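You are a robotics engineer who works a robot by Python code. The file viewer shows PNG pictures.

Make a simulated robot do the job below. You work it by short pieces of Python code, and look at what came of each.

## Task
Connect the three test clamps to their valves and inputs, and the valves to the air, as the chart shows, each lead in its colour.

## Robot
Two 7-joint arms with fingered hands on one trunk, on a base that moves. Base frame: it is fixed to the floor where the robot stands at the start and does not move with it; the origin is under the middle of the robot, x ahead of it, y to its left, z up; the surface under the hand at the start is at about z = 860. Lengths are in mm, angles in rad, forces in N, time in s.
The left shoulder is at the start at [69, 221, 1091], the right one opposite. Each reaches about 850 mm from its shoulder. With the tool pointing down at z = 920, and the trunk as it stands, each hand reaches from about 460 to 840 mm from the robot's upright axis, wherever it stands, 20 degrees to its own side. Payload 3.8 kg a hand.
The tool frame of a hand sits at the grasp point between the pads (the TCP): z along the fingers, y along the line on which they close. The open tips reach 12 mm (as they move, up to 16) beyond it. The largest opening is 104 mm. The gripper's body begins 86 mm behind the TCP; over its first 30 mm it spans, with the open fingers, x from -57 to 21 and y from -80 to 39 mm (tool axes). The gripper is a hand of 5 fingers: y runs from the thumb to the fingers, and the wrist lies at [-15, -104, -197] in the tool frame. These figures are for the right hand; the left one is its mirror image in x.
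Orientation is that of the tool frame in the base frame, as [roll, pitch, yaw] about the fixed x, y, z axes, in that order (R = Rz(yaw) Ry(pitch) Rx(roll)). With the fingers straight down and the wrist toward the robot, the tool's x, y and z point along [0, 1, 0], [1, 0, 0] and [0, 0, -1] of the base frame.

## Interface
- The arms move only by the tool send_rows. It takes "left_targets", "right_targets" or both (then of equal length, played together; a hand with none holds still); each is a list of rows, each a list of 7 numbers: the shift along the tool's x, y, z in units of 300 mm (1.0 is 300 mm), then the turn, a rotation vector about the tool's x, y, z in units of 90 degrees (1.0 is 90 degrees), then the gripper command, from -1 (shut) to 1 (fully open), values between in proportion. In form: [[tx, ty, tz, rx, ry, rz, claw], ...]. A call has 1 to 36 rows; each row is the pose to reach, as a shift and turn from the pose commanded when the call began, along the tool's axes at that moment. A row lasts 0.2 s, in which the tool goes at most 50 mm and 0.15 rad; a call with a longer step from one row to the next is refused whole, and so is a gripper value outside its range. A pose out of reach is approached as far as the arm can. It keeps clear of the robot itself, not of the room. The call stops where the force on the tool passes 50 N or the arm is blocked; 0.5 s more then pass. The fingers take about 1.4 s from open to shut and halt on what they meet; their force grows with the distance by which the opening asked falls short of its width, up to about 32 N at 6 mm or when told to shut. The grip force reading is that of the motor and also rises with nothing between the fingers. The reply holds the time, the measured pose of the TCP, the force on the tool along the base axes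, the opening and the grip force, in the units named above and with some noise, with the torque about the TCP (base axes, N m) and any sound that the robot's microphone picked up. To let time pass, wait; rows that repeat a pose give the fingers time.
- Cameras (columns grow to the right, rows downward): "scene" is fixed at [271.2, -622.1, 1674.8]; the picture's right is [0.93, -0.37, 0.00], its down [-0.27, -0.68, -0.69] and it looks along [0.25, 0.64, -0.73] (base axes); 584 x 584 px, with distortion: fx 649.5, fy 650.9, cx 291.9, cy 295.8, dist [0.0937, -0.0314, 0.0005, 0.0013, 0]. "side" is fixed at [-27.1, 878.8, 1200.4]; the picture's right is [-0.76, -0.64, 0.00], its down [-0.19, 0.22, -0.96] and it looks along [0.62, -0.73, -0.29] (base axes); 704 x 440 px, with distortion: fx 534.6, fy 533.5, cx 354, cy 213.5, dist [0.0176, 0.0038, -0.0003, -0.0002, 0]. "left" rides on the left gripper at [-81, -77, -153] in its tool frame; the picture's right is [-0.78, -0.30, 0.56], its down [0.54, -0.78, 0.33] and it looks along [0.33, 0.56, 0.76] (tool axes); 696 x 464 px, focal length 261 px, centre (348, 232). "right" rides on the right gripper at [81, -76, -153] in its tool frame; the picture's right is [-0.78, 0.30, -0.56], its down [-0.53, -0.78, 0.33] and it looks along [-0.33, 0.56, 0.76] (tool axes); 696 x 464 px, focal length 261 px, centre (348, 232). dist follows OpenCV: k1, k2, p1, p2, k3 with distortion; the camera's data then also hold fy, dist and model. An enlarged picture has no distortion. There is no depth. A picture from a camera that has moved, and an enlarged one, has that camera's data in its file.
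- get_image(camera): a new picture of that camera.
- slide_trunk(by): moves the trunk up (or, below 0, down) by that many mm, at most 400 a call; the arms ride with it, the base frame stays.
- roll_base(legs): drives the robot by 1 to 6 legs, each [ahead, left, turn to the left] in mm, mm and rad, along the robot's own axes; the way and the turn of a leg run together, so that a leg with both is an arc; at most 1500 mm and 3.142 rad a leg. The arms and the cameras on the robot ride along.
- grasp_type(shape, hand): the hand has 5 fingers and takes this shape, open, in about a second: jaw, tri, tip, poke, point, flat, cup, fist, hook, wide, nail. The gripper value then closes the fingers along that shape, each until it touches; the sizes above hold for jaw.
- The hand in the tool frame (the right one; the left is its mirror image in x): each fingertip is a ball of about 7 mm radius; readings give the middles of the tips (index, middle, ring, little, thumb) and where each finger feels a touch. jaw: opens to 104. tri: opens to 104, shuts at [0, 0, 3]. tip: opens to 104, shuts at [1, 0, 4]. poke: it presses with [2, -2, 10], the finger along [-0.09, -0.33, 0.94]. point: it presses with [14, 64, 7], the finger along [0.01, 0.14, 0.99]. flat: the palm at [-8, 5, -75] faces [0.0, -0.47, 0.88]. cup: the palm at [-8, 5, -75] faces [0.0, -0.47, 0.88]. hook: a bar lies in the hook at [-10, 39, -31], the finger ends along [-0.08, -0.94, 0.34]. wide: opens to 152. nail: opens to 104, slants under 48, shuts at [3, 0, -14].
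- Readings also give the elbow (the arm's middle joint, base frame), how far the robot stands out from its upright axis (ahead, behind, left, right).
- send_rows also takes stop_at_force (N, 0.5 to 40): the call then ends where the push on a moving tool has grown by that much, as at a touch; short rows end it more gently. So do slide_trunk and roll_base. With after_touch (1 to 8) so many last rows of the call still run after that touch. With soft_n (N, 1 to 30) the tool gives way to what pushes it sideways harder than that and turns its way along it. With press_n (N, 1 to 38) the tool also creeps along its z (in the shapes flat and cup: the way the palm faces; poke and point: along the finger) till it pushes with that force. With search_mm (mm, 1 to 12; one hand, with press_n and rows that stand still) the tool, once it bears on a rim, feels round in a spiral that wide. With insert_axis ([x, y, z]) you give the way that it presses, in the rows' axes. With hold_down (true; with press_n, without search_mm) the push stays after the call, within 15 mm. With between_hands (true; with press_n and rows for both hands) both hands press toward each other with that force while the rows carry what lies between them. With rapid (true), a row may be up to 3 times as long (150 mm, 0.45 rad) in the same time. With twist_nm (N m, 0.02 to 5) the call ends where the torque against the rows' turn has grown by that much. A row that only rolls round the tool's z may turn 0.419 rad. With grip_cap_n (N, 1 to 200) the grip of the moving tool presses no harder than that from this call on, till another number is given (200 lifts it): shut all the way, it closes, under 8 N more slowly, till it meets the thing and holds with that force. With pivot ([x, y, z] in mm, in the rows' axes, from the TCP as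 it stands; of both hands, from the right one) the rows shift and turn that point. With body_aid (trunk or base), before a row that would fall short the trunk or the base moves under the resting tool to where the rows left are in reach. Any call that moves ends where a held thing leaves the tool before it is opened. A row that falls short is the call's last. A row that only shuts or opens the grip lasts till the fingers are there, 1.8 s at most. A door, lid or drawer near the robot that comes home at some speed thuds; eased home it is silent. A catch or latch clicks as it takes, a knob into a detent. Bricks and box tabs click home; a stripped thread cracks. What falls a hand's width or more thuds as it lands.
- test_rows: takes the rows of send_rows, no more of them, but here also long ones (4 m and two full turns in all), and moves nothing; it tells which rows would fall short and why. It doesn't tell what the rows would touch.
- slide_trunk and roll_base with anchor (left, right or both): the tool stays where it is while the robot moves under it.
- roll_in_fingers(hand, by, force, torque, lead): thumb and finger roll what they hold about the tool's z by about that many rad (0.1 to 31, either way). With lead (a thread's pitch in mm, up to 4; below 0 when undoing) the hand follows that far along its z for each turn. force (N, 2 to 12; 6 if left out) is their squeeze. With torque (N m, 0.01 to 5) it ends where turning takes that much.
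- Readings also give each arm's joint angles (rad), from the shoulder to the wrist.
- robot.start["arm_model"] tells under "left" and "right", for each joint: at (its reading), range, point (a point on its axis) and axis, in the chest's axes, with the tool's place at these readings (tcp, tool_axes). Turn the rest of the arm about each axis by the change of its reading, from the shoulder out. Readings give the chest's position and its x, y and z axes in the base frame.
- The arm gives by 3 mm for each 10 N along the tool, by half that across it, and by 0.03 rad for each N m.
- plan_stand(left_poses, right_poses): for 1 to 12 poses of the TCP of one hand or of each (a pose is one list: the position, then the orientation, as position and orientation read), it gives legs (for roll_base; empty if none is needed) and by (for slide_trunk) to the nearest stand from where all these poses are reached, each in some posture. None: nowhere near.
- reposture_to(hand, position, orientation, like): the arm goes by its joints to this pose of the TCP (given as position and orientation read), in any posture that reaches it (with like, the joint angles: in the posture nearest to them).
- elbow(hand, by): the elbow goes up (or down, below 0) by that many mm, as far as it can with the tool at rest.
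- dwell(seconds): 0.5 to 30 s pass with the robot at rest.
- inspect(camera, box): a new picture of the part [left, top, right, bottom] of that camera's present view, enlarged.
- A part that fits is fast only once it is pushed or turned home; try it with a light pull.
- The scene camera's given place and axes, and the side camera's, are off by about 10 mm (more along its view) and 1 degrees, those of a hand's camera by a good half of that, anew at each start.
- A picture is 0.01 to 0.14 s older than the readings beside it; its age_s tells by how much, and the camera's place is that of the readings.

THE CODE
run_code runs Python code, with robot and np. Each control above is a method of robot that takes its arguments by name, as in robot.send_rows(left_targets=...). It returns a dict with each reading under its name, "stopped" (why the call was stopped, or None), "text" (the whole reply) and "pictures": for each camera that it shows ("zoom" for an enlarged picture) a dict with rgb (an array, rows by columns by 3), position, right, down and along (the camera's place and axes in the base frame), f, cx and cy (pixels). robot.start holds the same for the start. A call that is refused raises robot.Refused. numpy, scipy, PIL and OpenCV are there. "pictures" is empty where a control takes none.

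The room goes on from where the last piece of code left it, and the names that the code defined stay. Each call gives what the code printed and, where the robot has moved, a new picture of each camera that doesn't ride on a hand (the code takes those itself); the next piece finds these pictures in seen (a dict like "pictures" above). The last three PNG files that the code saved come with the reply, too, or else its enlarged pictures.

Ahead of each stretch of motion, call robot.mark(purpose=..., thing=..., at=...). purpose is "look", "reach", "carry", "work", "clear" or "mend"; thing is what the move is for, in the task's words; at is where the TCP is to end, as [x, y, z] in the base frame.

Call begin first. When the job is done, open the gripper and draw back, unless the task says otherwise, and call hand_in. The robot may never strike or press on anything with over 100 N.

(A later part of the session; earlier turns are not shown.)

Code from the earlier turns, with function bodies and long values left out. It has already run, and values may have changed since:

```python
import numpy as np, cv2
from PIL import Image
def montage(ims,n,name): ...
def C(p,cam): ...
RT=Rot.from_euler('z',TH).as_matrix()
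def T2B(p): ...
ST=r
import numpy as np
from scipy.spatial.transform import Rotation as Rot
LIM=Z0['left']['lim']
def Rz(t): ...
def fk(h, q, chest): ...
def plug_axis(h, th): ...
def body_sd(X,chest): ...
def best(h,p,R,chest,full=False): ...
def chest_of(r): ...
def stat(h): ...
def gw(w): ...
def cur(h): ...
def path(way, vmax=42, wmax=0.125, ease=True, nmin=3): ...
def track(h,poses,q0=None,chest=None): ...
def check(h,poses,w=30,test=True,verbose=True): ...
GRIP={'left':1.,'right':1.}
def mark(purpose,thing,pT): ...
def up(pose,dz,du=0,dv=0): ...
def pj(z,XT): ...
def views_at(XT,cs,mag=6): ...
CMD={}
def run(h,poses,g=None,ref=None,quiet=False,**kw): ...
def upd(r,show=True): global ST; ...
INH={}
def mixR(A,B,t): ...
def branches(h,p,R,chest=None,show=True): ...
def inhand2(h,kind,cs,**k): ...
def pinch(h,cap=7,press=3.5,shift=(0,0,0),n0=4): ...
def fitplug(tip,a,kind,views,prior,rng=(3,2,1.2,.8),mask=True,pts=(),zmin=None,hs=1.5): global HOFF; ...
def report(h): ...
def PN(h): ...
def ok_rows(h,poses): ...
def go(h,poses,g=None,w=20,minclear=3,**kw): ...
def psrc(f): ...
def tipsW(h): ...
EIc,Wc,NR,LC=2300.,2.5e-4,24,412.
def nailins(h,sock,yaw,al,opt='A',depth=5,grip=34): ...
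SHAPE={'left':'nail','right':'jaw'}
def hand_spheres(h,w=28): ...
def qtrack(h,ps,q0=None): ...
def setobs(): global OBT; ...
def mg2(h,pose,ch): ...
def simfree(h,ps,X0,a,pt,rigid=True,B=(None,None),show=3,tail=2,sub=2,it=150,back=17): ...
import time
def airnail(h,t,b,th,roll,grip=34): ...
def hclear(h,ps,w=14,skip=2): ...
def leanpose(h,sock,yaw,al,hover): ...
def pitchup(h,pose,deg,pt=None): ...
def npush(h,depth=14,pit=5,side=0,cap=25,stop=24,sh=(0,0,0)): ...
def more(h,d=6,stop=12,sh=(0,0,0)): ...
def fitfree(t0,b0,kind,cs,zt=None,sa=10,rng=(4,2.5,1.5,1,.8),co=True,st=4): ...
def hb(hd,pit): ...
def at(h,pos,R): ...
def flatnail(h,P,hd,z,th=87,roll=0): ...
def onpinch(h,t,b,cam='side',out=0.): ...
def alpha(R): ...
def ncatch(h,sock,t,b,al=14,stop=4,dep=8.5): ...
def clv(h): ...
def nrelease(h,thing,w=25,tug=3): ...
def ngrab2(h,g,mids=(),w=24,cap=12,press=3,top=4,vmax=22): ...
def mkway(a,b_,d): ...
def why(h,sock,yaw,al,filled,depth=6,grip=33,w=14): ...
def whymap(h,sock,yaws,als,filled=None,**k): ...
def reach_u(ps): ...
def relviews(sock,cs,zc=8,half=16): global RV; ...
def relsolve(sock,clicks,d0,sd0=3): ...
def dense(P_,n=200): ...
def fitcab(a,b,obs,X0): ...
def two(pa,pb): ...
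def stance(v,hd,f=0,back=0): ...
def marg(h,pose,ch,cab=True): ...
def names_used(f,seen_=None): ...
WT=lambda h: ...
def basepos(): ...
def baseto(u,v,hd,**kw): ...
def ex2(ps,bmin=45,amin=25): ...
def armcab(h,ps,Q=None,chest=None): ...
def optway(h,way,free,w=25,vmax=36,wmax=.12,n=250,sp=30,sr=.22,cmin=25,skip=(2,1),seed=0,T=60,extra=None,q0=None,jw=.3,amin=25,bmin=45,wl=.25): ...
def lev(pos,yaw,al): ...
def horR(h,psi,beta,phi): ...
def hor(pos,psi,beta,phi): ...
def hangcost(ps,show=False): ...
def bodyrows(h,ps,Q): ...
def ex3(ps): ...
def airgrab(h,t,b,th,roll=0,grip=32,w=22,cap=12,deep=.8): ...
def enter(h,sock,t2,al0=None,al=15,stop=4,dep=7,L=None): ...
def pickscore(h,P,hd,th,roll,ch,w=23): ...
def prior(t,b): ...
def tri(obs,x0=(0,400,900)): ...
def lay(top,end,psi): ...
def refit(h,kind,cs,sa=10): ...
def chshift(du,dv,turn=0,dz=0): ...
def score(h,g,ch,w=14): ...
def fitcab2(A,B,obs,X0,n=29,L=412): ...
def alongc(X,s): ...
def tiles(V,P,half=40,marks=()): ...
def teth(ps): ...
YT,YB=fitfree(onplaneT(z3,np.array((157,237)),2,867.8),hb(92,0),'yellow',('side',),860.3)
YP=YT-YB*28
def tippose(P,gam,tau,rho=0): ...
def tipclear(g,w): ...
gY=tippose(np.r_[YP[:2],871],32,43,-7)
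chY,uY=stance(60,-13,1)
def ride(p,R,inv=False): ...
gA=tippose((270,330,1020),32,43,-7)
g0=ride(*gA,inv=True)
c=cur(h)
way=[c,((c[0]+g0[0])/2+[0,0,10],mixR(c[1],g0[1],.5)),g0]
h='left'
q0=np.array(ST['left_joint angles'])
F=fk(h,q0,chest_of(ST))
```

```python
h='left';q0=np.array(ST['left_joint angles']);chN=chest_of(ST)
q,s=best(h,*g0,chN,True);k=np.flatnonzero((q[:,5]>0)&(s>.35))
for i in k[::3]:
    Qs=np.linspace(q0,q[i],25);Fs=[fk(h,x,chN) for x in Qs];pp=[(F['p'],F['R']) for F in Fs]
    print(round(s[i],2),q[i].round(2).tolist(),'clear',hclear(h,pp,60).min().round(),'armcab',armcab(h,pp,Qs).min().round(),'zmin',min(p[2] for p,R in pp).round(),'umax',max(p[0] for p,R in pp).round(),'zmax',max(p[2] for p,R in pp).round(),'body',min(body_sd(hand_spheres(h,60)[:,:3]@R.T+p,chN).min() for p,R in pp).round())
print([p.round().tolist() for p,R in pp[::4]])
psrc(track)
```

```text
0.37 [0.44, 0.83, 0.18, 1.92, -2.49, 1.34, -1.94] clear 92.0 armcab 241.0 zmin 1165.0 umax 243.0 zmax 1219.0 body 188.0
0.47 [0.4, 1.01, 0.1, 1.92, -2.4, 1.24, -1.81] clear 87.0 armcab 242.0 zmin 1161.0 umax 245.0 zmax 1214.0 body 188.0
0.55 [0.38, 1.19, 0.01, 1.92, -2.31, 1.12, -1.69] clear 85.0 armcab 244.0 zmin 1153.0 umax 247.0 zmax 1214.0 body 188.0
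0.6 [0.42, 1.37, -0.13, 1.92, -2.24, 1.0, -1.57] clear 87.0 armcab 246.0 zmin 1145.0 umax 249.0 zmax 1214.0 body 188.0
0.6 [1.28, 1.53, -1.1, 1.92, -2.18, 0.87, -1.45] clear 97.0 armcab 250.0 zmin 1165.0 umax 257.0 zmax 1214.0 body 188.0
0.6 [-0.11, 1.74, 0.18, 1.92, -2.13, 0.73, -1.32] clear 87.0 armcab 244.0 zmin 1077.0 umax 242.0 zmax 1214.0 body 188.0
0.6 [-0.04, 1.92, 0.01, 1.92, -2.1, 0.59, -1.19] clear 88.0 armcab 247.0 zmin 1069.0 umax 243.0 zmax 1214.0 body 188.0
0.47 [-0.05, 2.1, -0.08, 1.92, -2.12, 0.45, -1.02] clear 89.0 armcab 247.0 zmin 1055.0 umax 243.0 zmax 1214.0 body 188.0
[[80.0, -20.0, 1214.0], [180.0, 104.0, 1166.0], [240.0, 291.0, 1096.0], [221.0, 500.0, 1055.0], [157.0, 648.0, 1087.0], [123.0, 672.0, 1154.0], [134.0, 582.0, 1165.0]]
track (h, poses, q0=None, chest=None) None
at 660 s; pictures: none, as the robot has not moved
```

```python
h='left';c=cur(h);print(T2B(c[0]),ST['left_position'],Rot.from_matrix(RT@c[1]).as_euler('xyz'),ST['left_orientation'])
mark('reach','yellow lead for clamp 1 SWITCH and input IN 3',gY[0])
r=upd(robot.grasp_type(shape='tip',hand='left'));SHAPE[h]='tip';GRIP[h]=1.;CMD[h]=None
r=upd(robot.reposture_to(hand='left',position=[float(x) for x in np.ravel(T2B(g0[0]))],orientation=[float(x) for x in Rot.from_matrix(RT@g0[1]).as_euler('xyz')],like=[1.28,1.53,-1.1,1.92,-2.18,0.87,-1.45]));CMD[h]=None;stat(h)
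```

```text
[ 458.7   47.9 1212.8] [458.7, 47.9, 1212.8] [3.13 0.19 0.44] [3.129, 0.188, 0.436]
t 660.7 stopped: None
t 665.5 stopped: None
left pinch [ 136.55  579.42 1161.43] w 99.1 gf 0.0 F [0.8  0.73 0.3 ] q [1.37, 1.53, -1.19, 1.92, -2.17, 0.87, -1.45] m 0.59 elbow [-375.44  615.1  1245.9 ] armclear 338
at 665 s; pictures: scene, side
```

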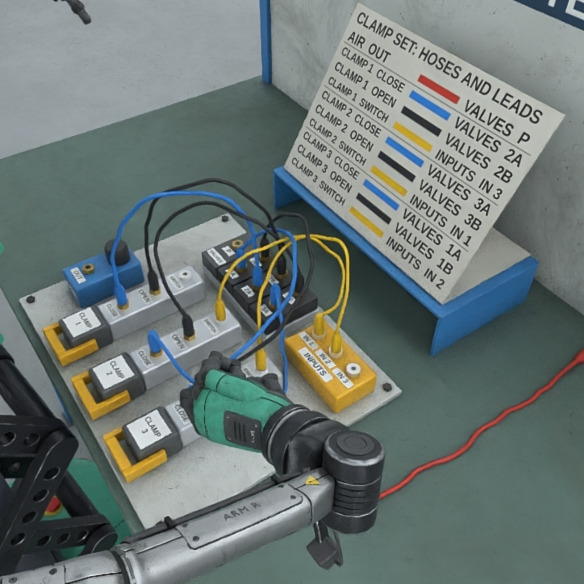

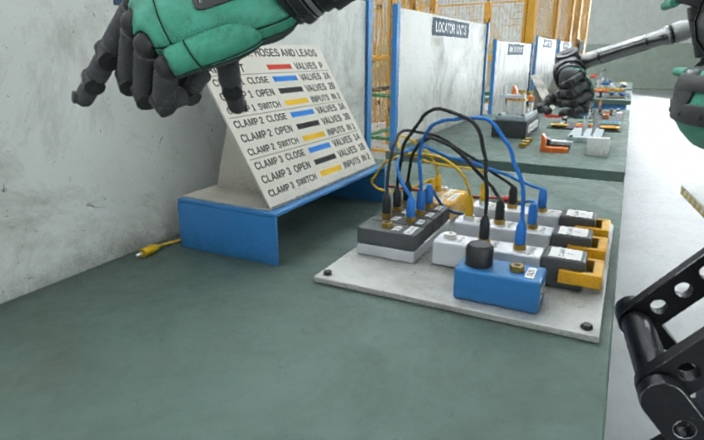

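```python
h='left';gr=ride(*cur(h));print(gr[0],hclear(h,[gr,up(gr,70),up(gr,143)],100))
assert hclear(h,[gr,up(gr,70),up(gr,143)],100).min()>30
r=baseto(-376.5,60,-13,anchor='right');print(r['stopped'])
r=upd(robot.slide_trunk(by=-145,anchor='right'));CMD['left']=CMD['right']=None;stat('left');stat('right');ch0=chest_of(ST);print(ch0[0],chY[0],[l for l in r['text'].split('\n') if 'trunk' in l])
```

```text
[ 267.9   331.15 1021.2 ] [102.21 143.38 165.8 ]
leg [-6.540606630489315, -36.83310636712365, -0.36752802448803407]
t 669.0 stopped: None
(array([-373.93,   60.3 ]), np.float64(-13.37081688194767))
None
t 672.0 stopped: None
left pinch [ 268.82  326.84 1016.63] w 99.1 gf 0.1 F [-0.94 -0.49 -0.8 ] q [0.96, 1.74, -0.66, 2.07, -2.11, 0.79, -1.36] m 0.45 elbow [-194.25  545.63 1130.4 ] armclear 183
right pinch [ -61.15 -234.19 1083.75] w 21.3 gf 0.2 F [-0.61  0.05  0.  ] q [1.54, 1.53, -1.08, 1.91, -0.24, 1.61, 0.48] m 0.40 elbow [-386.61 -463.24 1097.9 ] armclear 202
[-347.22   54.6  1100.5 ] [-346.56   52.79 1098.7 ] ['trunk travel left (down, up): [-173.0, 283.0]']
at 672 s; pictures: scene, side
```

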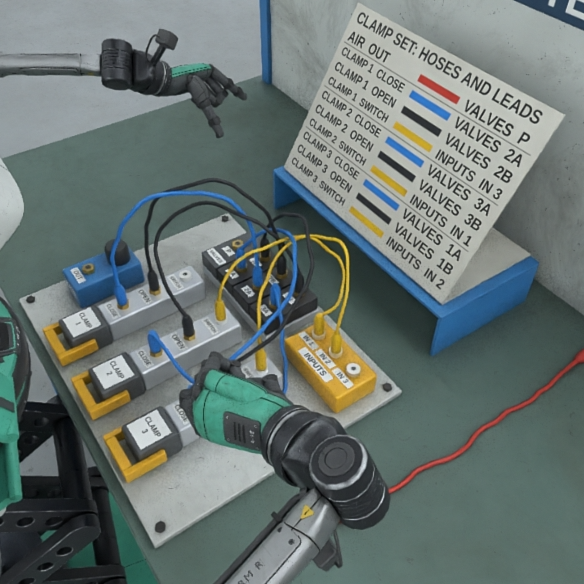

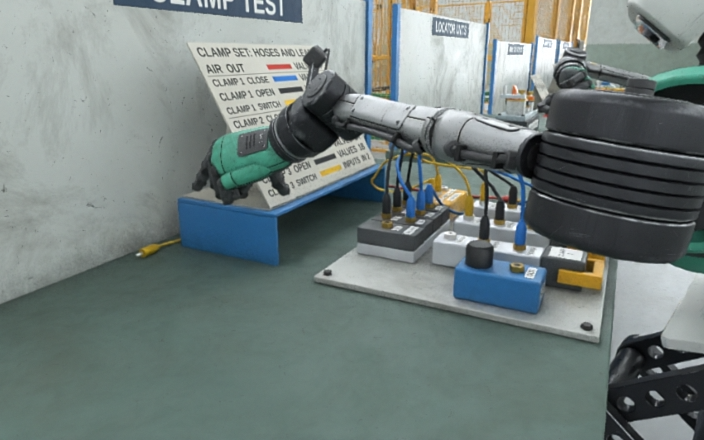

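```python
h='left';c=cur(h);pre=(gY[0]+[-34,16,36],gY[1])
ps=path([c,(gY[0]+[-110,45,90],gY[1]),pre],vmax=36);gs=np.linspace(GRIP[h],gw(28),5).tolist();gs=gs[1:]+[gw(28)]*(len(ps)-4)
print(hclear(h,ps,60).round(),[tipclear(g_,28) for g_ in(pre,gY)]);Q=qtrack(h,ps+[gY]);print(np.minimum(Q-LIM[:,0],LIM[:,1]-Q).min(1).round(2),ok_rows(h,ps+path([pre,gY],vmax=20)))
r=go(h,ps,gs,w=28,ref=c);time.sleep(.4)
YT,YB=fitfree(YT,YB,'yellow',('side','left'),860.3,co=False);print(HOFF)
zl=C(robot.get_image(camera='left')['pictures']['left'],'left');im=zl['rgb'].copy()
for u_,col in((543,(255,0,0)),(550,(0,255,0))):
    for uv in pj(zl,np.array([[u_,v_,860.3] for v_ in range(200,420,10)])):cv2.circle(im,(int(uv[0]+.5),int(uv[1]+.5)),1,col,-1)
Image.fromarray(cv2.resize(im,None,fx=2,fy=2)).save('a.png')
```

```text
[96. 85. 80. 75. 73. 69. 49. 32. 26.] [' 39 wall #0 ', '  5 wall #0 ']
[0.47 0.58 0.62 0.57 0.54 0.5  0.47 0.45 0.45 0.47] (True, 'every row is in reach')
9 rows; min: hand 39@8, plugs 265@0, arm 53@7, other 466@8, body 243@8, joint% 45@8 wall  jump 0.41 qend [1.18, 0.78, -0.63, 1.05, -2.41, 0.76, -1.94]
t 674.3 stopped: None
left pinch [480.69 300.31 906.85] w 30.3 gf 5.6 F [-0.24 -1.38  0.7 ] q [1.23, 0.82, -0.72, 1.06, -2.37, 0.74, -1.91] m 0.50 elbow [-24.04 412.23 994.6 ] armclear 58
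   err [0.53 1.68 0.74] [-0.23 -0.12 -0.01]
tip [511.87 311.37 869.46] pinch [513.58 277.46 867.81] heading 92.9 pitch -2.8 [30, 43] [0.85 0.75 0.39 0.41 0.23]
[array([ 0.61, -1.48,  2.91])]
at 674 s; pictures: scene, side, m.png, a.png
```

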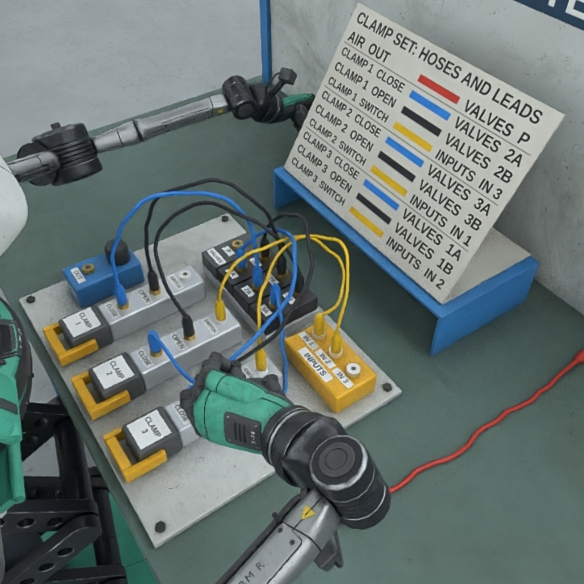

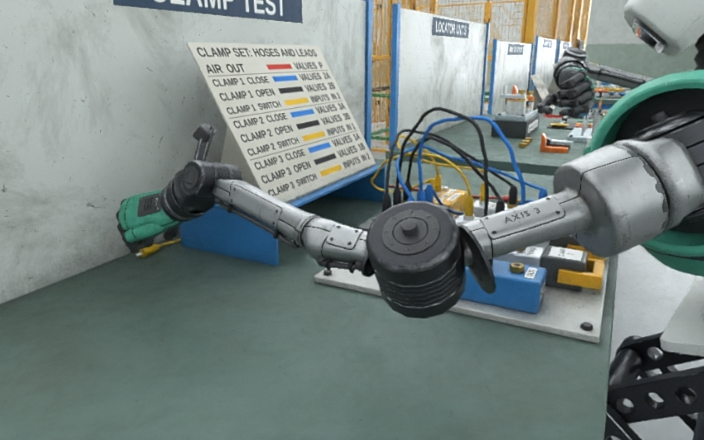

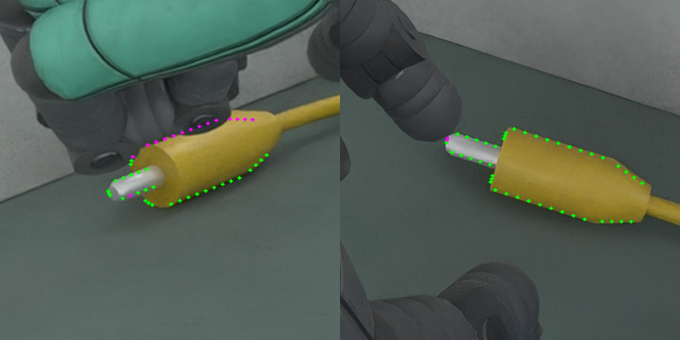

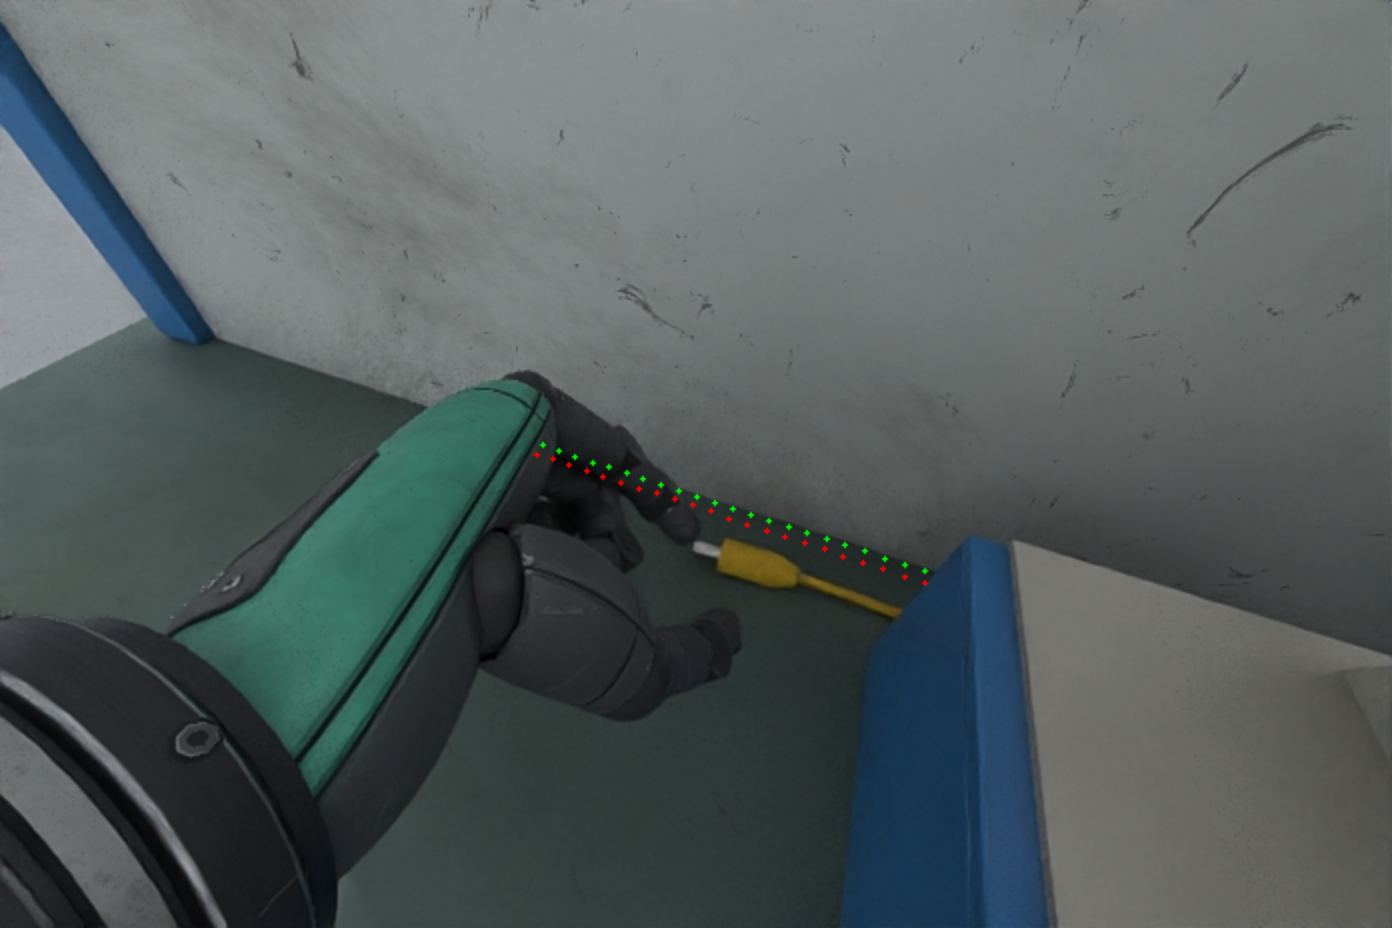

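```python
h='left';c=cur(h);YP=YT-YB*28+[1.2,-1,0];gY2=tippose(np.r_[YP[:2],872.5],30,41,-2.5);print(ST['left_fingertips'])
ps=path([c,(gY2[0]+[-4,4,20],gY2[1]),up(gY2,6),gY2],vmax=14,nmin=3);print([tipclear(g_,30) for g_ in ps])
r=run(h,ps,g=gw(28),ref=c,stop_at_force=5);time.sleep(.3)
I,T=tipsW(h);print(I,T,(I+T)/2-YP);V=views_at(YP,('side','left'),6);tiles(V,YP,40,[(YP,(0,255,0)),(np.array([I,T]),(255,0,0))])
```

```text
[[-0.1, 18.0, 2.9], [9.0, -4.3, -47.5], [24.8, -7.2, -56.4], [36.0, -8.0, -61.9], [-0.3, -23.8, 2.5]]
[' 35 wall #0 ', ' 26 wall #0 ', ' 15 wall #4 ', '  5 wall #4 ', '  1 wall #4 ', '  0 wall #4 ', '  0 wall #4 ']
t 677.3 stopped: None
left pinch [514.47 282.39 871.61] w 27.4 gf 0.0 F [-1.09 -0.25  0.1 ] q [1.43, 0.56, -0.74, 0.52, -2.15, 0.66, -2.36] m 0.48 elbow [  16.17  342.5  1021.1 ] armclear 59
   err [ 0.26 -0.56  0.02] [0.42 0.25 0.23]
[532.53 293.29 872.29] [494.79 271.61 871.53] [-0.82  0.01  3.81]
at 677 s; pictures: scene, side, a.png
```

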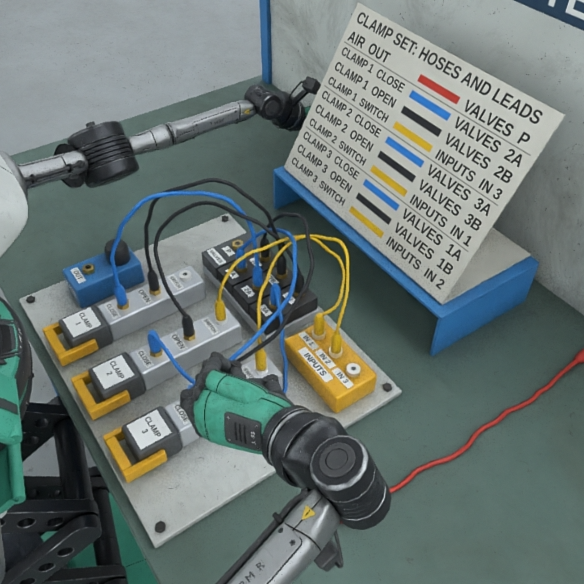

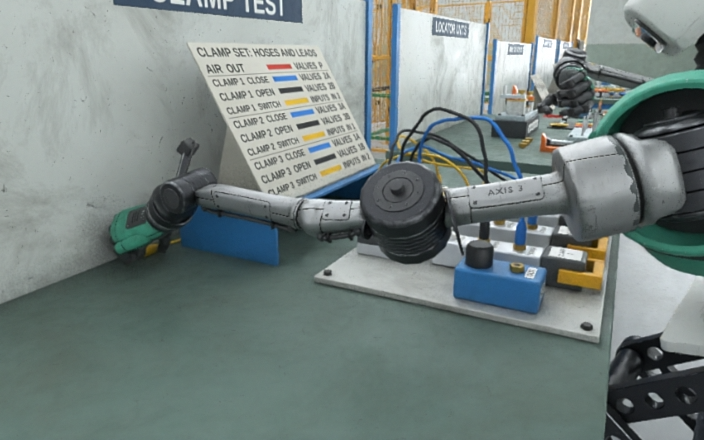

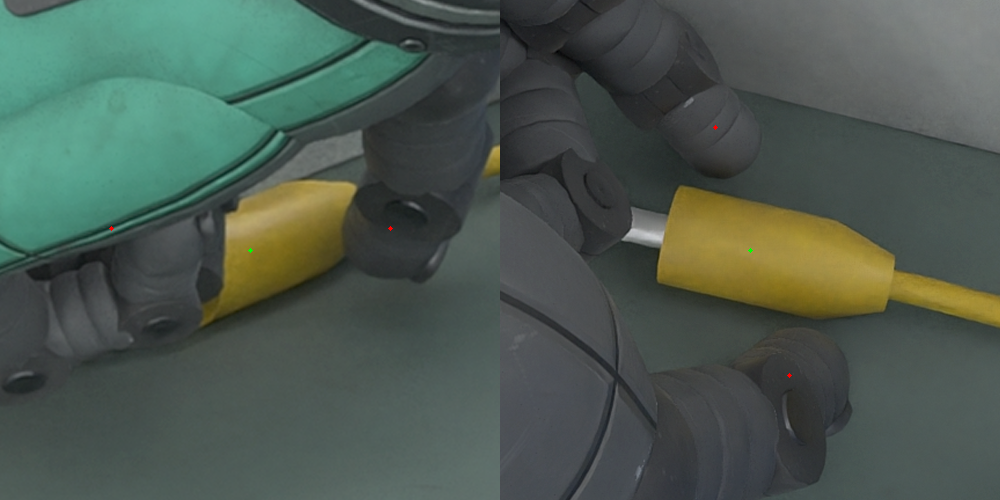

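```python
r=pinch(h,cap=8,press=2.5,shift=(.3,0,0),n0=4);I,T=tipsW(h);print(I,T,np.linalg.norm(I-T))
V=views_at(YP,('side','left'),6);tiles(V,YP,40,[(np.array([I,T]),(255,0,0))])
```

```text
t 680.0 stopped: None
  > left_mean force: [-0.1, -0.12, 2.0]
  > left_touch: [[0.9, 7.9, 3.3], -, -, -, [0.8, -10.2, 6.1]]
  > right_mean force: [-0.03, 0.01, 0.0]
left pinch [515.11 282.04 869.52] w 12.6 gf 7.0 F [-0.68  0.58  2.  ] q [1.43, 0.56, -0.74, 0.51, -2.14, 0.66, -2.37] m 0.47 elbow [  14.86  338.4  1017.1 ] armclear 59
   err [ 0.6  -0.92 -2.08] [0.39 0.08 0.34]
[526.1  287.45 870.21] [503.4  273.86 871.23] 26.47659343646763
at 680 s; pictures: scene, side, a.png
```

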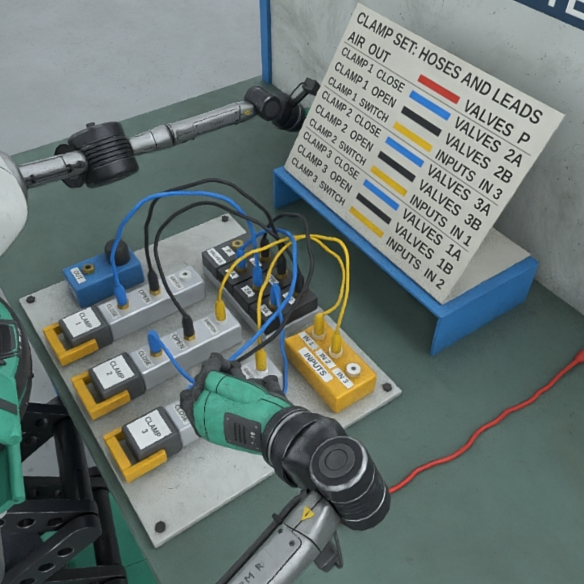

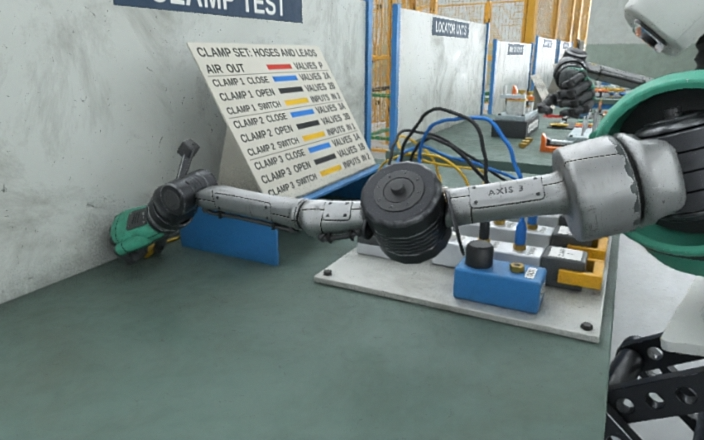

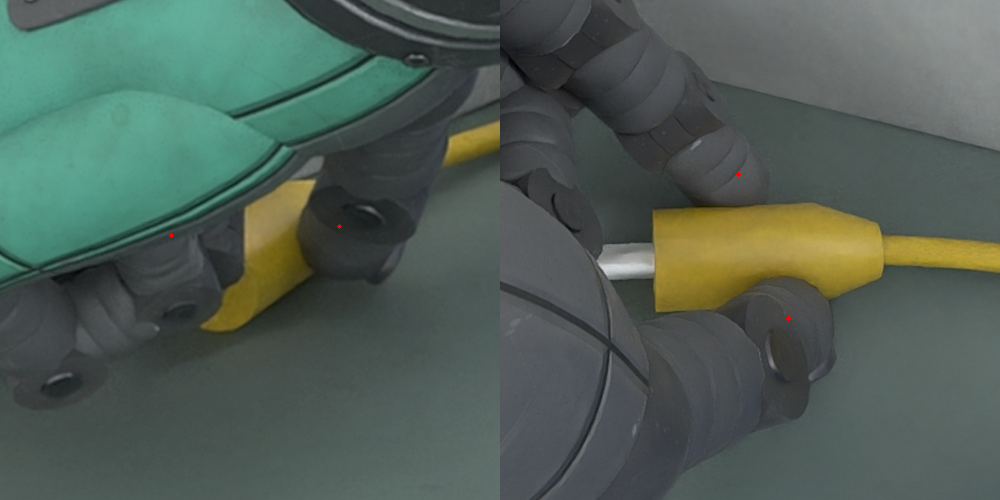

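```python
h='left';c=cur(h)
way=[c,(c[0]+[-2,6,6],c[1]),tippose((490,370,881),28,40,-2),tippose((400,485,882),42,39,-2),tippose((220,570,881),60,38,-2),tippose((40,603,879),72,38,-2),tippose((25,605,874),73,38,-2)]
ps=path(way,vmax=26,wmax=.08);Q=qtrack(h,ps);print(len(ps),np.minimum(Q-LIM[:,0],LIM[:,1]-Q).min(1).round(2),hclear(h,ps,13).round(),Q[-1].round(2));check(h,ps,13)
```

```text
27 [0.48 0.5  0.47 0.37 0.37 0.49 0.59 0.69 0.79 0.85 0.84 0.85 0.84 0.81 0.74 0.65 0.56 0.47 0.39 0.34 0.28 0.27 0.22 0.15 0.07 0.02 0.  ] [ 4.  9. 12. 13. 13. 14. 14. 14. 14. 14. 14. 14. 14. 14. 14. 14. 14. 13. 13. 13. 13. 13. 13. 12. 12.  9.  6.] [ 1.37  2.56 -1.71  2.29 -2.64  0.48 -0.84]
27 rows; min: hand 4@0, plugs 295@0, arm 65@0, other 450@0, body 220@0, joint% 0@26 wall  jump 0.21 qend [1.37, 2.56, -1.71, 2.29, -2.64, 0.48, -0.84]
   test: every row is in reach
at 680 s; pictures: scene, side
```

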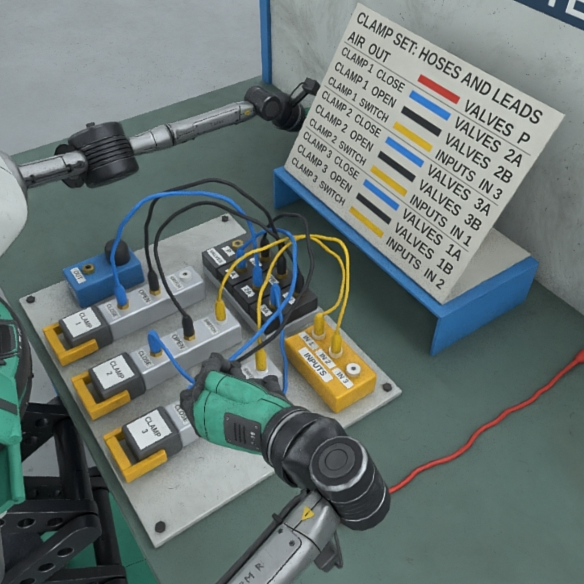

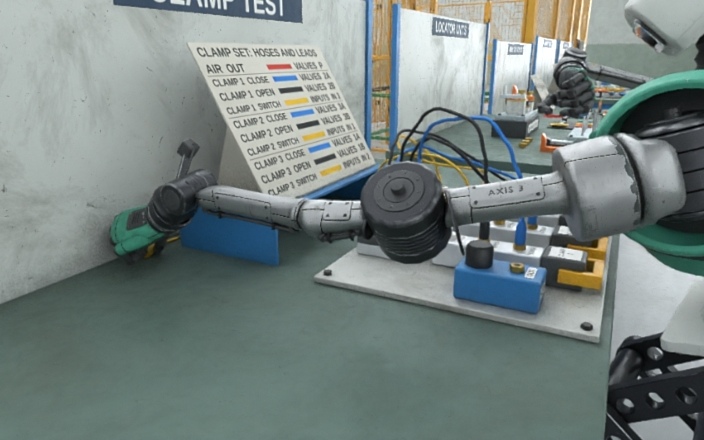

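```python
for ge,te,pe in[(90,30,(25,600)),(105,30,(25,600)),(95,20,(25,600)),(95,25,(0,570)),(110,25,(-10,560))]:
    way=[c,(c[0]+[-2,6,6],c[1]),tippose((490,370,881),28,40,-2),tippose((400,485,883),46,37,-2),tippose((220,565,884),(46+ge)/2,(37+te)/2,-2),tippose((pe[0]+15,pe[1]-2,881),ge-2,te,-2),tippose((*pe,874),ge,te,-2)]
    ps=path(way,vmax=26,wmax=.08);Q=qtrack(h,ps);print(ge,te,pe,len(ps),np.minimum(Q-LIM[:,0],LIM[:,1]-Q).min(1).round(2)[-10:],Q[-1].round(2),fk(h,Q[-1],ch0)['E'].round())
```

```text
90 30 (25, 600) 27 [0.53 0.51 0.48 0.41 0.34 0.28 0.22 0.16 0.13 0.13] [ 1.12  2.44 -1.47  2.37 -2.49  0.91 -0.58] [-364.  503. 1220.]
105 30 (25, 600) 27 [0.51 0.5  0.47 0.4  0.34 0.29 0.24 0.19 0.16 0.15] [ 0.9   2.35 -1.27  2.36 -2.35  1.13 -0.31] [-314.  509. 1239.]
95 20 (25, 600) 27 [0.6  0.58 0.52 0.46 0.4  0.34 0.29 0.25 0.22 0.21] [ 1.04  2.34 -1.3   2.3  -2.23  1.12 -0.72] [-332.  514. 1222.]
95 25 (0, 570) 28 [0.49 0.42 0.36 0.3  0.25 0.19 0.13 0.07 0.04 0.03] [ 1.    2.46 -1.35  2.48 -2.37  1.06 -0.51] [-351.  495. 1243.]
110 25 (-10, 560) 28 [0.52 0.45 0.37 0.3  0.23 0.17 0.11 0.06 0.03 0.02] [ 0.89  2.37 -1.2   2.49 -2.2   1.29 -0.27] [-315.  503. 1247.]
at 680 s; pictures: none, as the robot has not moved
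```

```python
ge,te,pe=95,20,(25,602)
way=[c,(c[0]+[-2,6,6],c[1]),tippose((490,370,881),28,40,-2),tippose((400,485,883),46,37,-2),tippose((220,565,884),(46+ge)/2,(37+te)/2,-2),tippose((pe[0]+15,pe[1]-2,881),ge-2,te,-2),tippose((*pe,873),ge,te,-2)]
ps=path(way,vmax=26,wmax=.08)
mark('carry','yellow lead out from behind the chart stand',ps[-1][0])
r=go(h,ps,-1,w=13,ref=c,minclear=0);I,T=tipsW(h);print(I,T,np.linalg.norm(I-T))
Image.fromarray(robot.get_image(camera='left')['pictures']['left']['rgb']).save('a.png')
```

```text
27 rows; min: hand 4@0, plugs 295@0, arm 65@0, other 450@0, body 220@0, joint% 22@26 wall  jump 0.19 qend [1.04, 2.34, -1.3, 2.3, -2.23, 1.11, -0.72]
t 685.9 stopped: None
  > left_touch: [[-0.3, 7.8, 4.5], -, -, -, [-2.5, -6.6, 5.2]]
left pinch [ 24.74 605.61 871.33] w 11.2 gf 3.9 F [ 0.41 -0.41  0.2 ] q [0.78, 2.41, -1.2, 2.29, -2.19, 0.95, -0.61] m 0.16 elbow [-304.2   494.56 1260.8 ] armclear 132
   err [ 0.57  3.69 -1.04] [-0.06 -0.12 -0.44]
[ 24.86 617.87 871.53] [ 27.85 592.81 872.06] 25.24381112272863
at 686 s; pictures: scene, side, a.png
```

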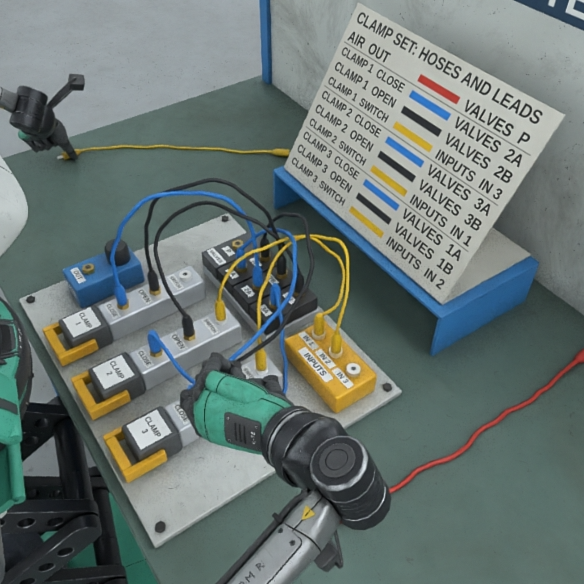

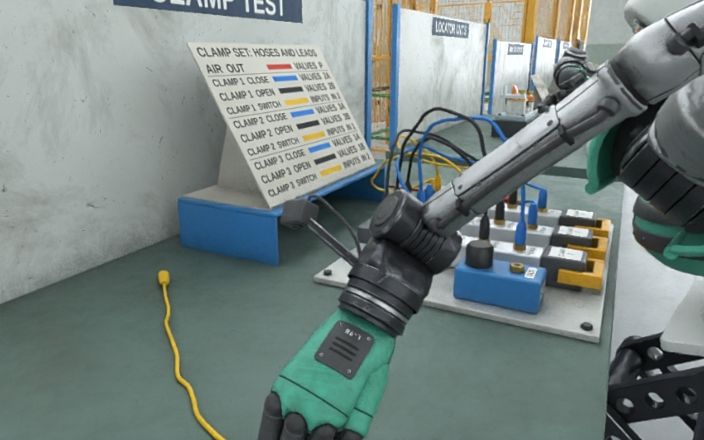

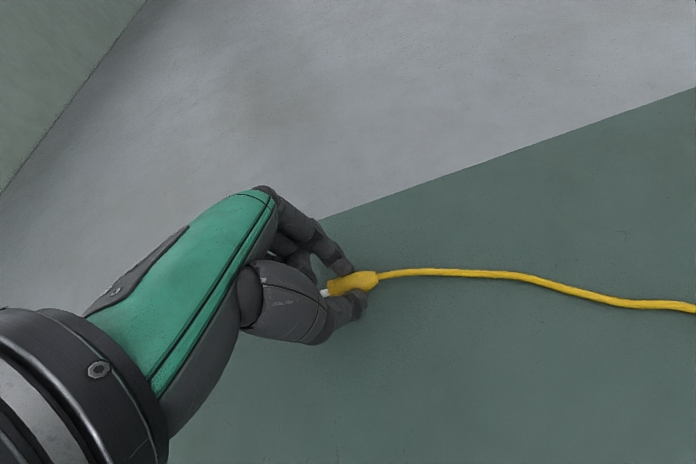

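```python
sc_=C(seen['scene'],'scene');sd_=C(seen['side'],'side');x,e=tri([(sc_,(273,152)),(sd_,(164,283))],(380,360,868));print(x,e)
PT,PB_=fitfree(x+hb(-42,0)*50,hb(-42,0),'yellow',('scene','side'),860.3,st=6)
hd=np.degrees(np.arctan2(PB_[1],PB_[0]));h='left';SHAPE[h]='nail'
for th in(68,74):
    g=flatnail(h,PT-PB_*32,hd,868.3,th,-1.5);print(th,hclear(h,[up(g,8)],23));branches(h,*g)
SHAPE[h]='tip'
```

```text
[384.82 373.42 869.08] [ 0.2 -0.4  0.2  0.2]
tip [418.81 341.42 869.62] pinch [394.5  365.15 868.33] heading -44.3 pitch -2.2 [33, 26] [0.24 0.21 0.17 0.47 0.28]
68 [8.28]
   q6+1 0.74 [1.77, 1.08, -1.72, 1.27, -2.11, 0.94, -1.55] elbow [ -42.01  458.06 1081.85]
   q6-1 0.74 [1.77, 1.08, -1.72, 1.27, 1.03, -0.94, 1.59] elbow [ -42.01  458.06 1081.85]
74 [8.24]
   q6+1 0.66 [1.86, 1.01, -1.83, 1.21, -2.05, 1.01, -1.61] elbow [ -29.48  443.51 1094.12]
   q6-1 0.66 [1.86, 1.01, -1.83, 1.21, 1.09, -1.01, 1.53] elbow [ -29.48  443.51 1094.12]
at 686 s; pictures: m.png
```

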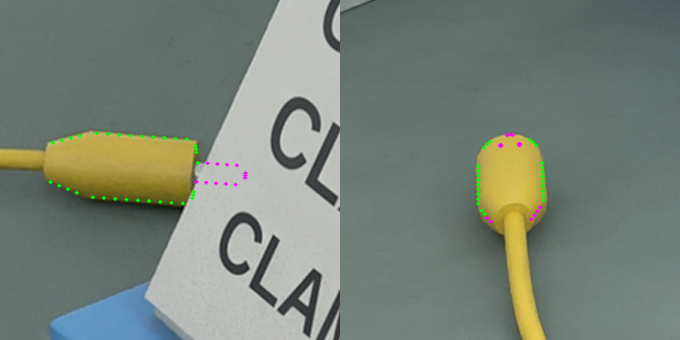

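```python
h='left';c=cur(h);TH=73
mark('clear','yellow lead',c[0]+[0,0,40])
r=run(h,[up(c,-1.5),up(c,-1.5)],g=[gw(26)]*2,ref=c)
c=cur(h);g=flatnail(h,PT-PB_*32,hd,868.3,TH,-1.5)
mark('reach','yellow lead for clamp 1 SWITCH',g[0])
hi=up(g,85);way=[c,up(c,25),((c[0]+hi[0])/2+[0,0,40],mixR(c[1],hi[1],.5)),hi]
ps=optway(h,way,[2],w=26,n=40,T=10,sp=15,sr=.1,skip=(3,0),jw=.2)
r=go(h,ps,gw(26),w=26,ref=c,minclear=0)
r=upd(robot.grasp_type(shape='nail',hand='left'));SHAPE[h]='nail';GRIP[h]=1.;CMD[h]=None
c=cur(h);pre=up(g,34);ps=path([c,pre],vmax=14,nmin=5);r=go(h,ps,gw(23),w=23,ref=c);time.sleep(.5)
PT,PB_=fitfree(PT,PB_,'yellow',('scene','side','left'),860.3,co=False);print(HOFF)
```

```text
t 686.8 stopped: None
  > left_touch: [-, -, -, -, [4.0, -19.6, 12.3]]
left pinch [ 24.56 605.75 869.53] w 20.2 gf 0.0 F [-0.1   1.26  2.  ] q [0.78, 2.4, -1.2, 2.29, -2.2, 0.95, -0.6] m 0.16 elbow [-304.31  492.01 1260.6 ] armclear 130
   err [-0.17  0.14 -0.3 ] [-0.13  0.22 -0.04]
opt: 40 tries J 5.5 rows 16 jm 0.15 clear 38 jump 0.20 armcab 260 body 255 qend [1.31, 0.87, -0.65, 1.22, -2.52, 1.44, -1.95] [[0.5, 0.7, -2.1, 0.7, 0.4, 2.0]] (True, 'every row is in reach')
16 rows; min: hand 28@0, plugs 289@12, arm 75@13, other 471@15, body 255@1, joint% 15@1 table  jump 0.20 qend [1.31, 0.87, -0.65, 1.22, -2.52, 1.44, -1.95]
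t 690.4 stopped: None
left pinch [399.27 359.64 934.37] w 27.2 gf 0.0 F [-0.24 -0.56  0.7 ] q [1.26, 0.82, -0.54, 1.22, -2.6, 1.47, -1.99] m 0.26 elbow [ -22.21  411.68 1011.3 ] armclear 74
   err [ 1.03 -1.89 -0.88] [-0.1   0.23  0.12]
t 691.3 stopped: None
6 rows; min: hand 35@5, plugs 273@5, arm 62@5, other 469@0, body 251@0, joint% 27@0 table  jump 0.03 qend [1.19, 0.87, -0.63, 1.23, -2.55, 1.35, -1.91]
t 693.0 stopped: None
left pinch [398.59 363.11 883.67] w 28.5 gf 0.5 F [ 0.2  -0.46  0.4 ] q [1.16, 0.84, -0.55, 1.23, -2.6, 1.37, -1.94] m 0.27 elbow [-32.4  419.73 986.1 ] armclear 56
   err [ 0.33  1.58 -0.58] [0.02 0.03 0.19]
tip [418.98 341.36 869.85] pinch [394.7  365.07 867.89] heading -44.3 pitch -3.3 [27, 29, 36] [0.23 0.21 0.17 0.38 0.26]
[array([-1.62, -0.37,  1.53])]
at 693 s; pictures: scene, side, m.png
```

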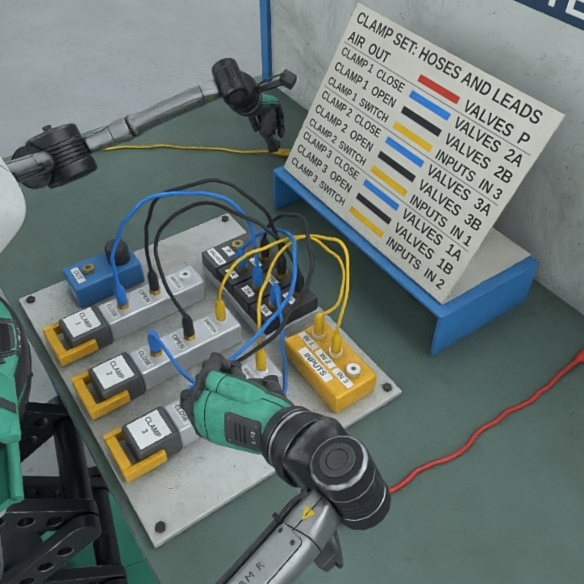

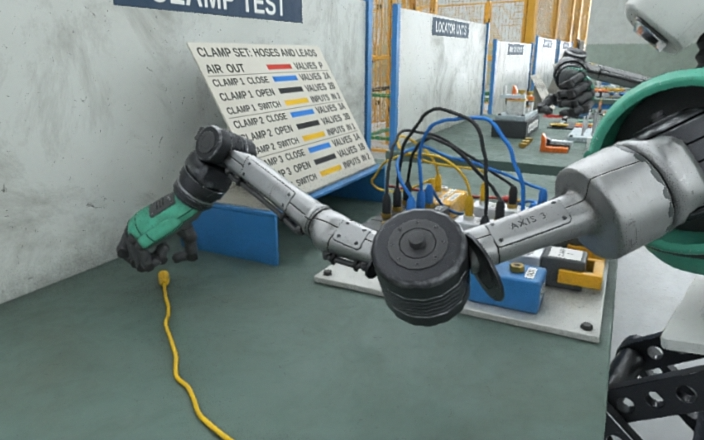

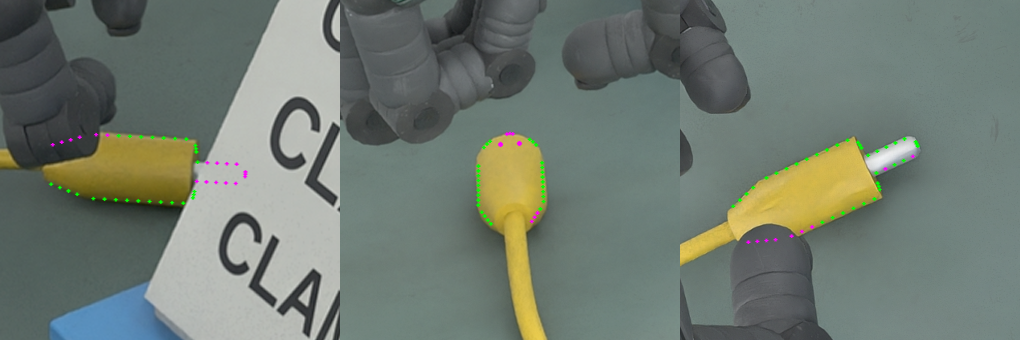

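```python
hd=np.degrees(np.arctan2(PB_[1],PB_[0]));Pg=PT-PB_*32+np.array(HOFF[0])*[1,1,0]
g=flatnail(h,Pg,hd,869.3,TH,-1.5)
r=ngrab2(h,g,w=23,cap=12)
p,R=cur(h);INH[h]=((PT-p)@R,PB_@R);report(h)
t,b,tl=inhand2(h,'yellow',('scene','side','left'));report(h);montage(tl,3,'m.png')
```

```text
4 rows; min: hand 6@3, plugs 263@3, arm 53@3, other 470@0, body 252@0, joint% 28@0 table  jump 0.03 qend [1.14, 0.87, -0.65, 1.23, -2.55, 1.29, -1.88]
t 694.2 stopped: None
left pinch [396.83 361.88 856.17] w 23.6 gf 0.0 F [0.04 1.02 0.4 ] q [1.11, 0.84, -0.56, 1.23, -2.6, 1.31, -1.92] m 0.27 elbow [-38.81 421.29 980.2 ] armclear 46
   err [0.01 0.81 0.92] [-0.06  0.11 -0.31]
t 697.1 stopped: None
  > left_mean force: [-0.28, -0.05, 1.65]
  > left_touch: [[-2.6, 7.2, -13.9], -, -, -, [-3.0, -8.0, -14.4]]
  > right_mean force: [-0.09, 0.02, 0.13]
left pinch [395.73 360.19 850.57] w 10.6 gf 11.7 F [-0.54  1.16  3.6 ] q [1.09, 0.84, -0.57, 1.23, -2.6, 1.3, -1.91] m 0.26 elbow [-38.78 420.57 979.4 ] armclear 44
   err [-1.11 -0.22 -4.68] [-0.14 -0.29 -0.24]
   tips [ -3.4  11.7 -14.2] [ -2.4 -13.6 -16.4] z [868.5, 870.9]
in hand: theta 76.0 skew 0.2 pinch from tip 32.7 lateral 3.4 outward 1.4
tip [417.68 338.41 868.96] moved in hand [-1.31 -2.95 -0.89] lean [ 41.83 -39.14] edges [20, 0, 36] sd [0.85 1.22 0.99 0.78 0.42]
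in hand: theta 71.6 skew 1.5 pinch from tip 33.8 lateral -0.5 outward 0.1
at 697 s; pictures: scene, side, m.png
```

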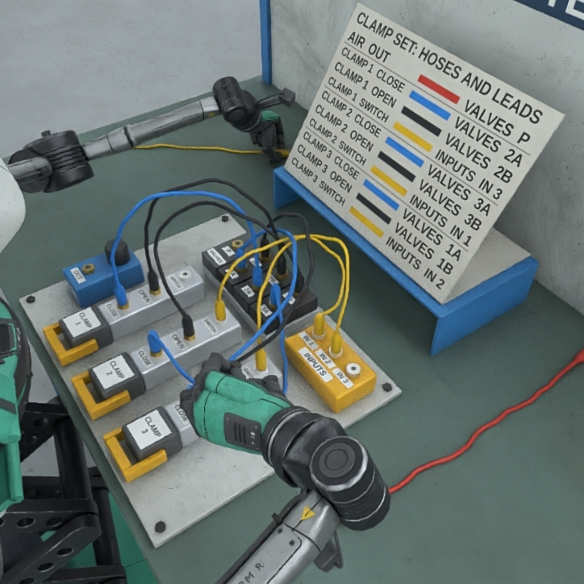

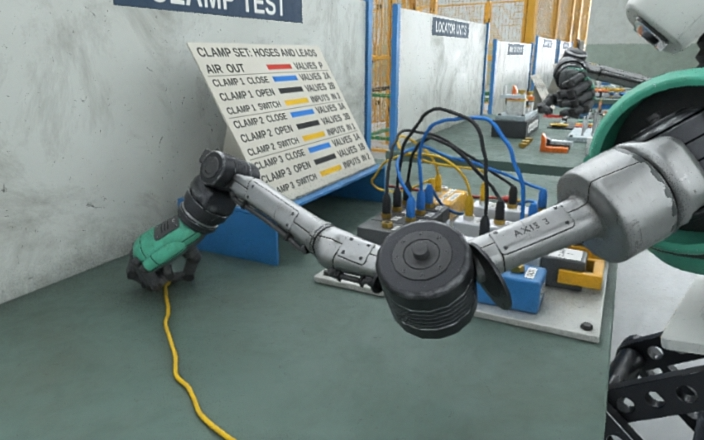

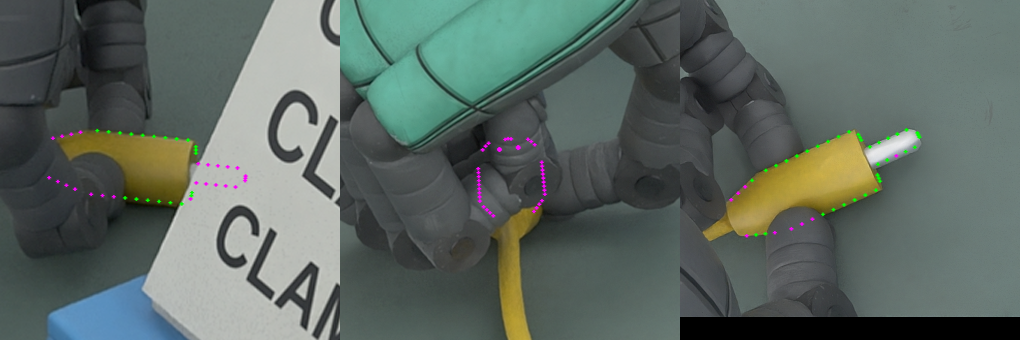

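```python
h='left';c=cur(h);a=plug_axis(h,np.radians(73));INH[h]=(PN(h)+a*33.3,a)
whymap(h,'C1S',range(-130,-94,5),(15,18,22));print([(yw,score(h,nailins(h,'C1S',yw,17),ch0),float(hclear(h,[nailins(h,'C1S',yw,17)])[0].round())) for yw in(-125,-118,-110,-102)])
hov=leanpose(h,'C1S',-112,17,11)
mids=[hor((380,372,915),143,102,0),hor((260,360,985),188,88,0),hor((130,275,1000),230,48,0),hor((58,160,980),246,20,0)]
ps=optway(h,[c,up(c,12),*mids,up(hov,8),hov],[3,4,5],w=12,vmax=30,wmax=.12,n=150,sp=12,sr=.1,T=35,cmin=15,skip=(4,2),jw=.25)
Q=qtrack(h,ps);print(hclear(h,ps).round(),np.minimum(Q-LIM[:,0],LIM[:,1]-Q).min(1).round(2));check(h,ps,12)
X0=dense([(383,375,867),(300,450,863),(200,520,863),(110,585,863),(46,604,867)],NR+1)
out=simfree(h,ps,X0,INH[h][1],PN(h),rigid=True,show=4)
```

```text
C1S -130   16 panel #48 |   20 valves#48 |   22 plug  #3 
C1S -125   15 panel #48 |   19 plug  #3  |   19 plug  #3 
C1S -120   15 panel #48 |   16 plug  #3  |   16 plug  #3 
C1S -115   14 plug  #3  |   14 plug  #3  |   14 plug  #3 
C1S -110   11 plug  #3  |   11 plug  #3  |   11 plug  #3 
C1S -105    9 plug  #3  |    9 plug  #3  |    9 plug  #3 
C1S -100    7 plug  #3  |    7 plug  #3  |    7 plug  #3 
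C1S -95    5 plug  #3  |    5 plug  #3  |    5 plug  #3 
[(-125, '0.18/246/104', 19.0), (-118, '0.28/252/121', 15.0), (-110, '0.40/265/140', 11.0), (-102, '0.51/273/158', 7.0)]
opt: 136 tries J 22.7 rows 26 jm 0.00 clear 28 jump 0.40 armcab 139 body 170 qend [2.15, 0.94, -2.21, 1.69, -0.1, 1.65, -0.2] [[0.9, -0.1, -0.7, -0.6, -0.8, -0.8], [-1.2, -0.4, -0.9, -0.9, -1.7, -0.5], [-1.6, -0.3, 0.1, -0.3, 0.4, -0.2]] (True, 'every row is in reach')
[  9.  32.  40.  40.  42.  47.  53.  60.  69.  79.  87.  95. 102. 108. 113. 115. 114. 109.  87.  64.  48.  40.  39.  28.  15.  15.] [0.29 0.28 0.26 0.28 0.22 0.11 0.01 0.01 0.02 0.01 0.01 0.02 0.01 0.02 0.01 0.   0.01 0.   0.01 0.04 0.08 0.13 0.2  0.29 0.35 0.36]
26 rows; min: hand 9@0, plugs 13@25, arm 50@0, other 359@24, body 170@24, joint% 0@17 table  jump 0.40 qend [2.15, 0.94, -2.21, 1.69, -0.1, 1.65, -0.2]
   test: every row is in reach
0 [393. 362. 877.] piv 3 skew -1 q1 [305. 443. 868.] mid [223. 506. 863.] q3 [139. 565. 863.] end [ 54. 622. 862.] dir 146/2
4 [344. 370. 947.] piv 7 skew 2 q1 [240. 422. 932.] mid [167. 482. 890.] q3 [102. 557. 866.] end [ 38. 638. 862.] dir 129/2
8 [267. 358. 978.] piv 9 skew 7 q1 [156. 385. 967.] mid [ 97. 452. 918.] q3 [ 61. 540. 880.] end [ 35. 638. 861.] dir 104/8
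12 [190. 325. 988.] piv 7 skew 15 q1 [  87.  351. 1000.] mid [ 44. 429. 949.] q3 [ 33. 519. 899.] end [ 33. 614. 861.] dir 89/20
16 [116. 270. 989.] piv -0 skew 19 q1 [  30.  303. 1031.] mid [ -2. 384. 979.] q3 [  1. 466. 918.] end [ 16. 552. 862.] dir 79/32
20 [ 52. 194. 984.] piv -14 skew 14 q1 [  23.  261. 1050.] mid [  10.  350. 1002.] q3 [  6. 425. 932.] end [  6. 501. 862.] dir 90/42
24 [ 33.  97. 972.] piv -18 skew 8 q1 [  28.  174. 1038.] mid [ 22. 265. 993.] q3 [ 17. 344. 928.] end [ 12. 423. 862.] dir 94/39
26 [ 33.  97. 965.] piv -15 skew 7 q1 [  28.  170. 1038.] mid [ 22. 263. 998.] q3 [ 17. 341. 931.] end [ 12. 418. 862.] dir 94/41
at 697 s; pictures: scene, side
```

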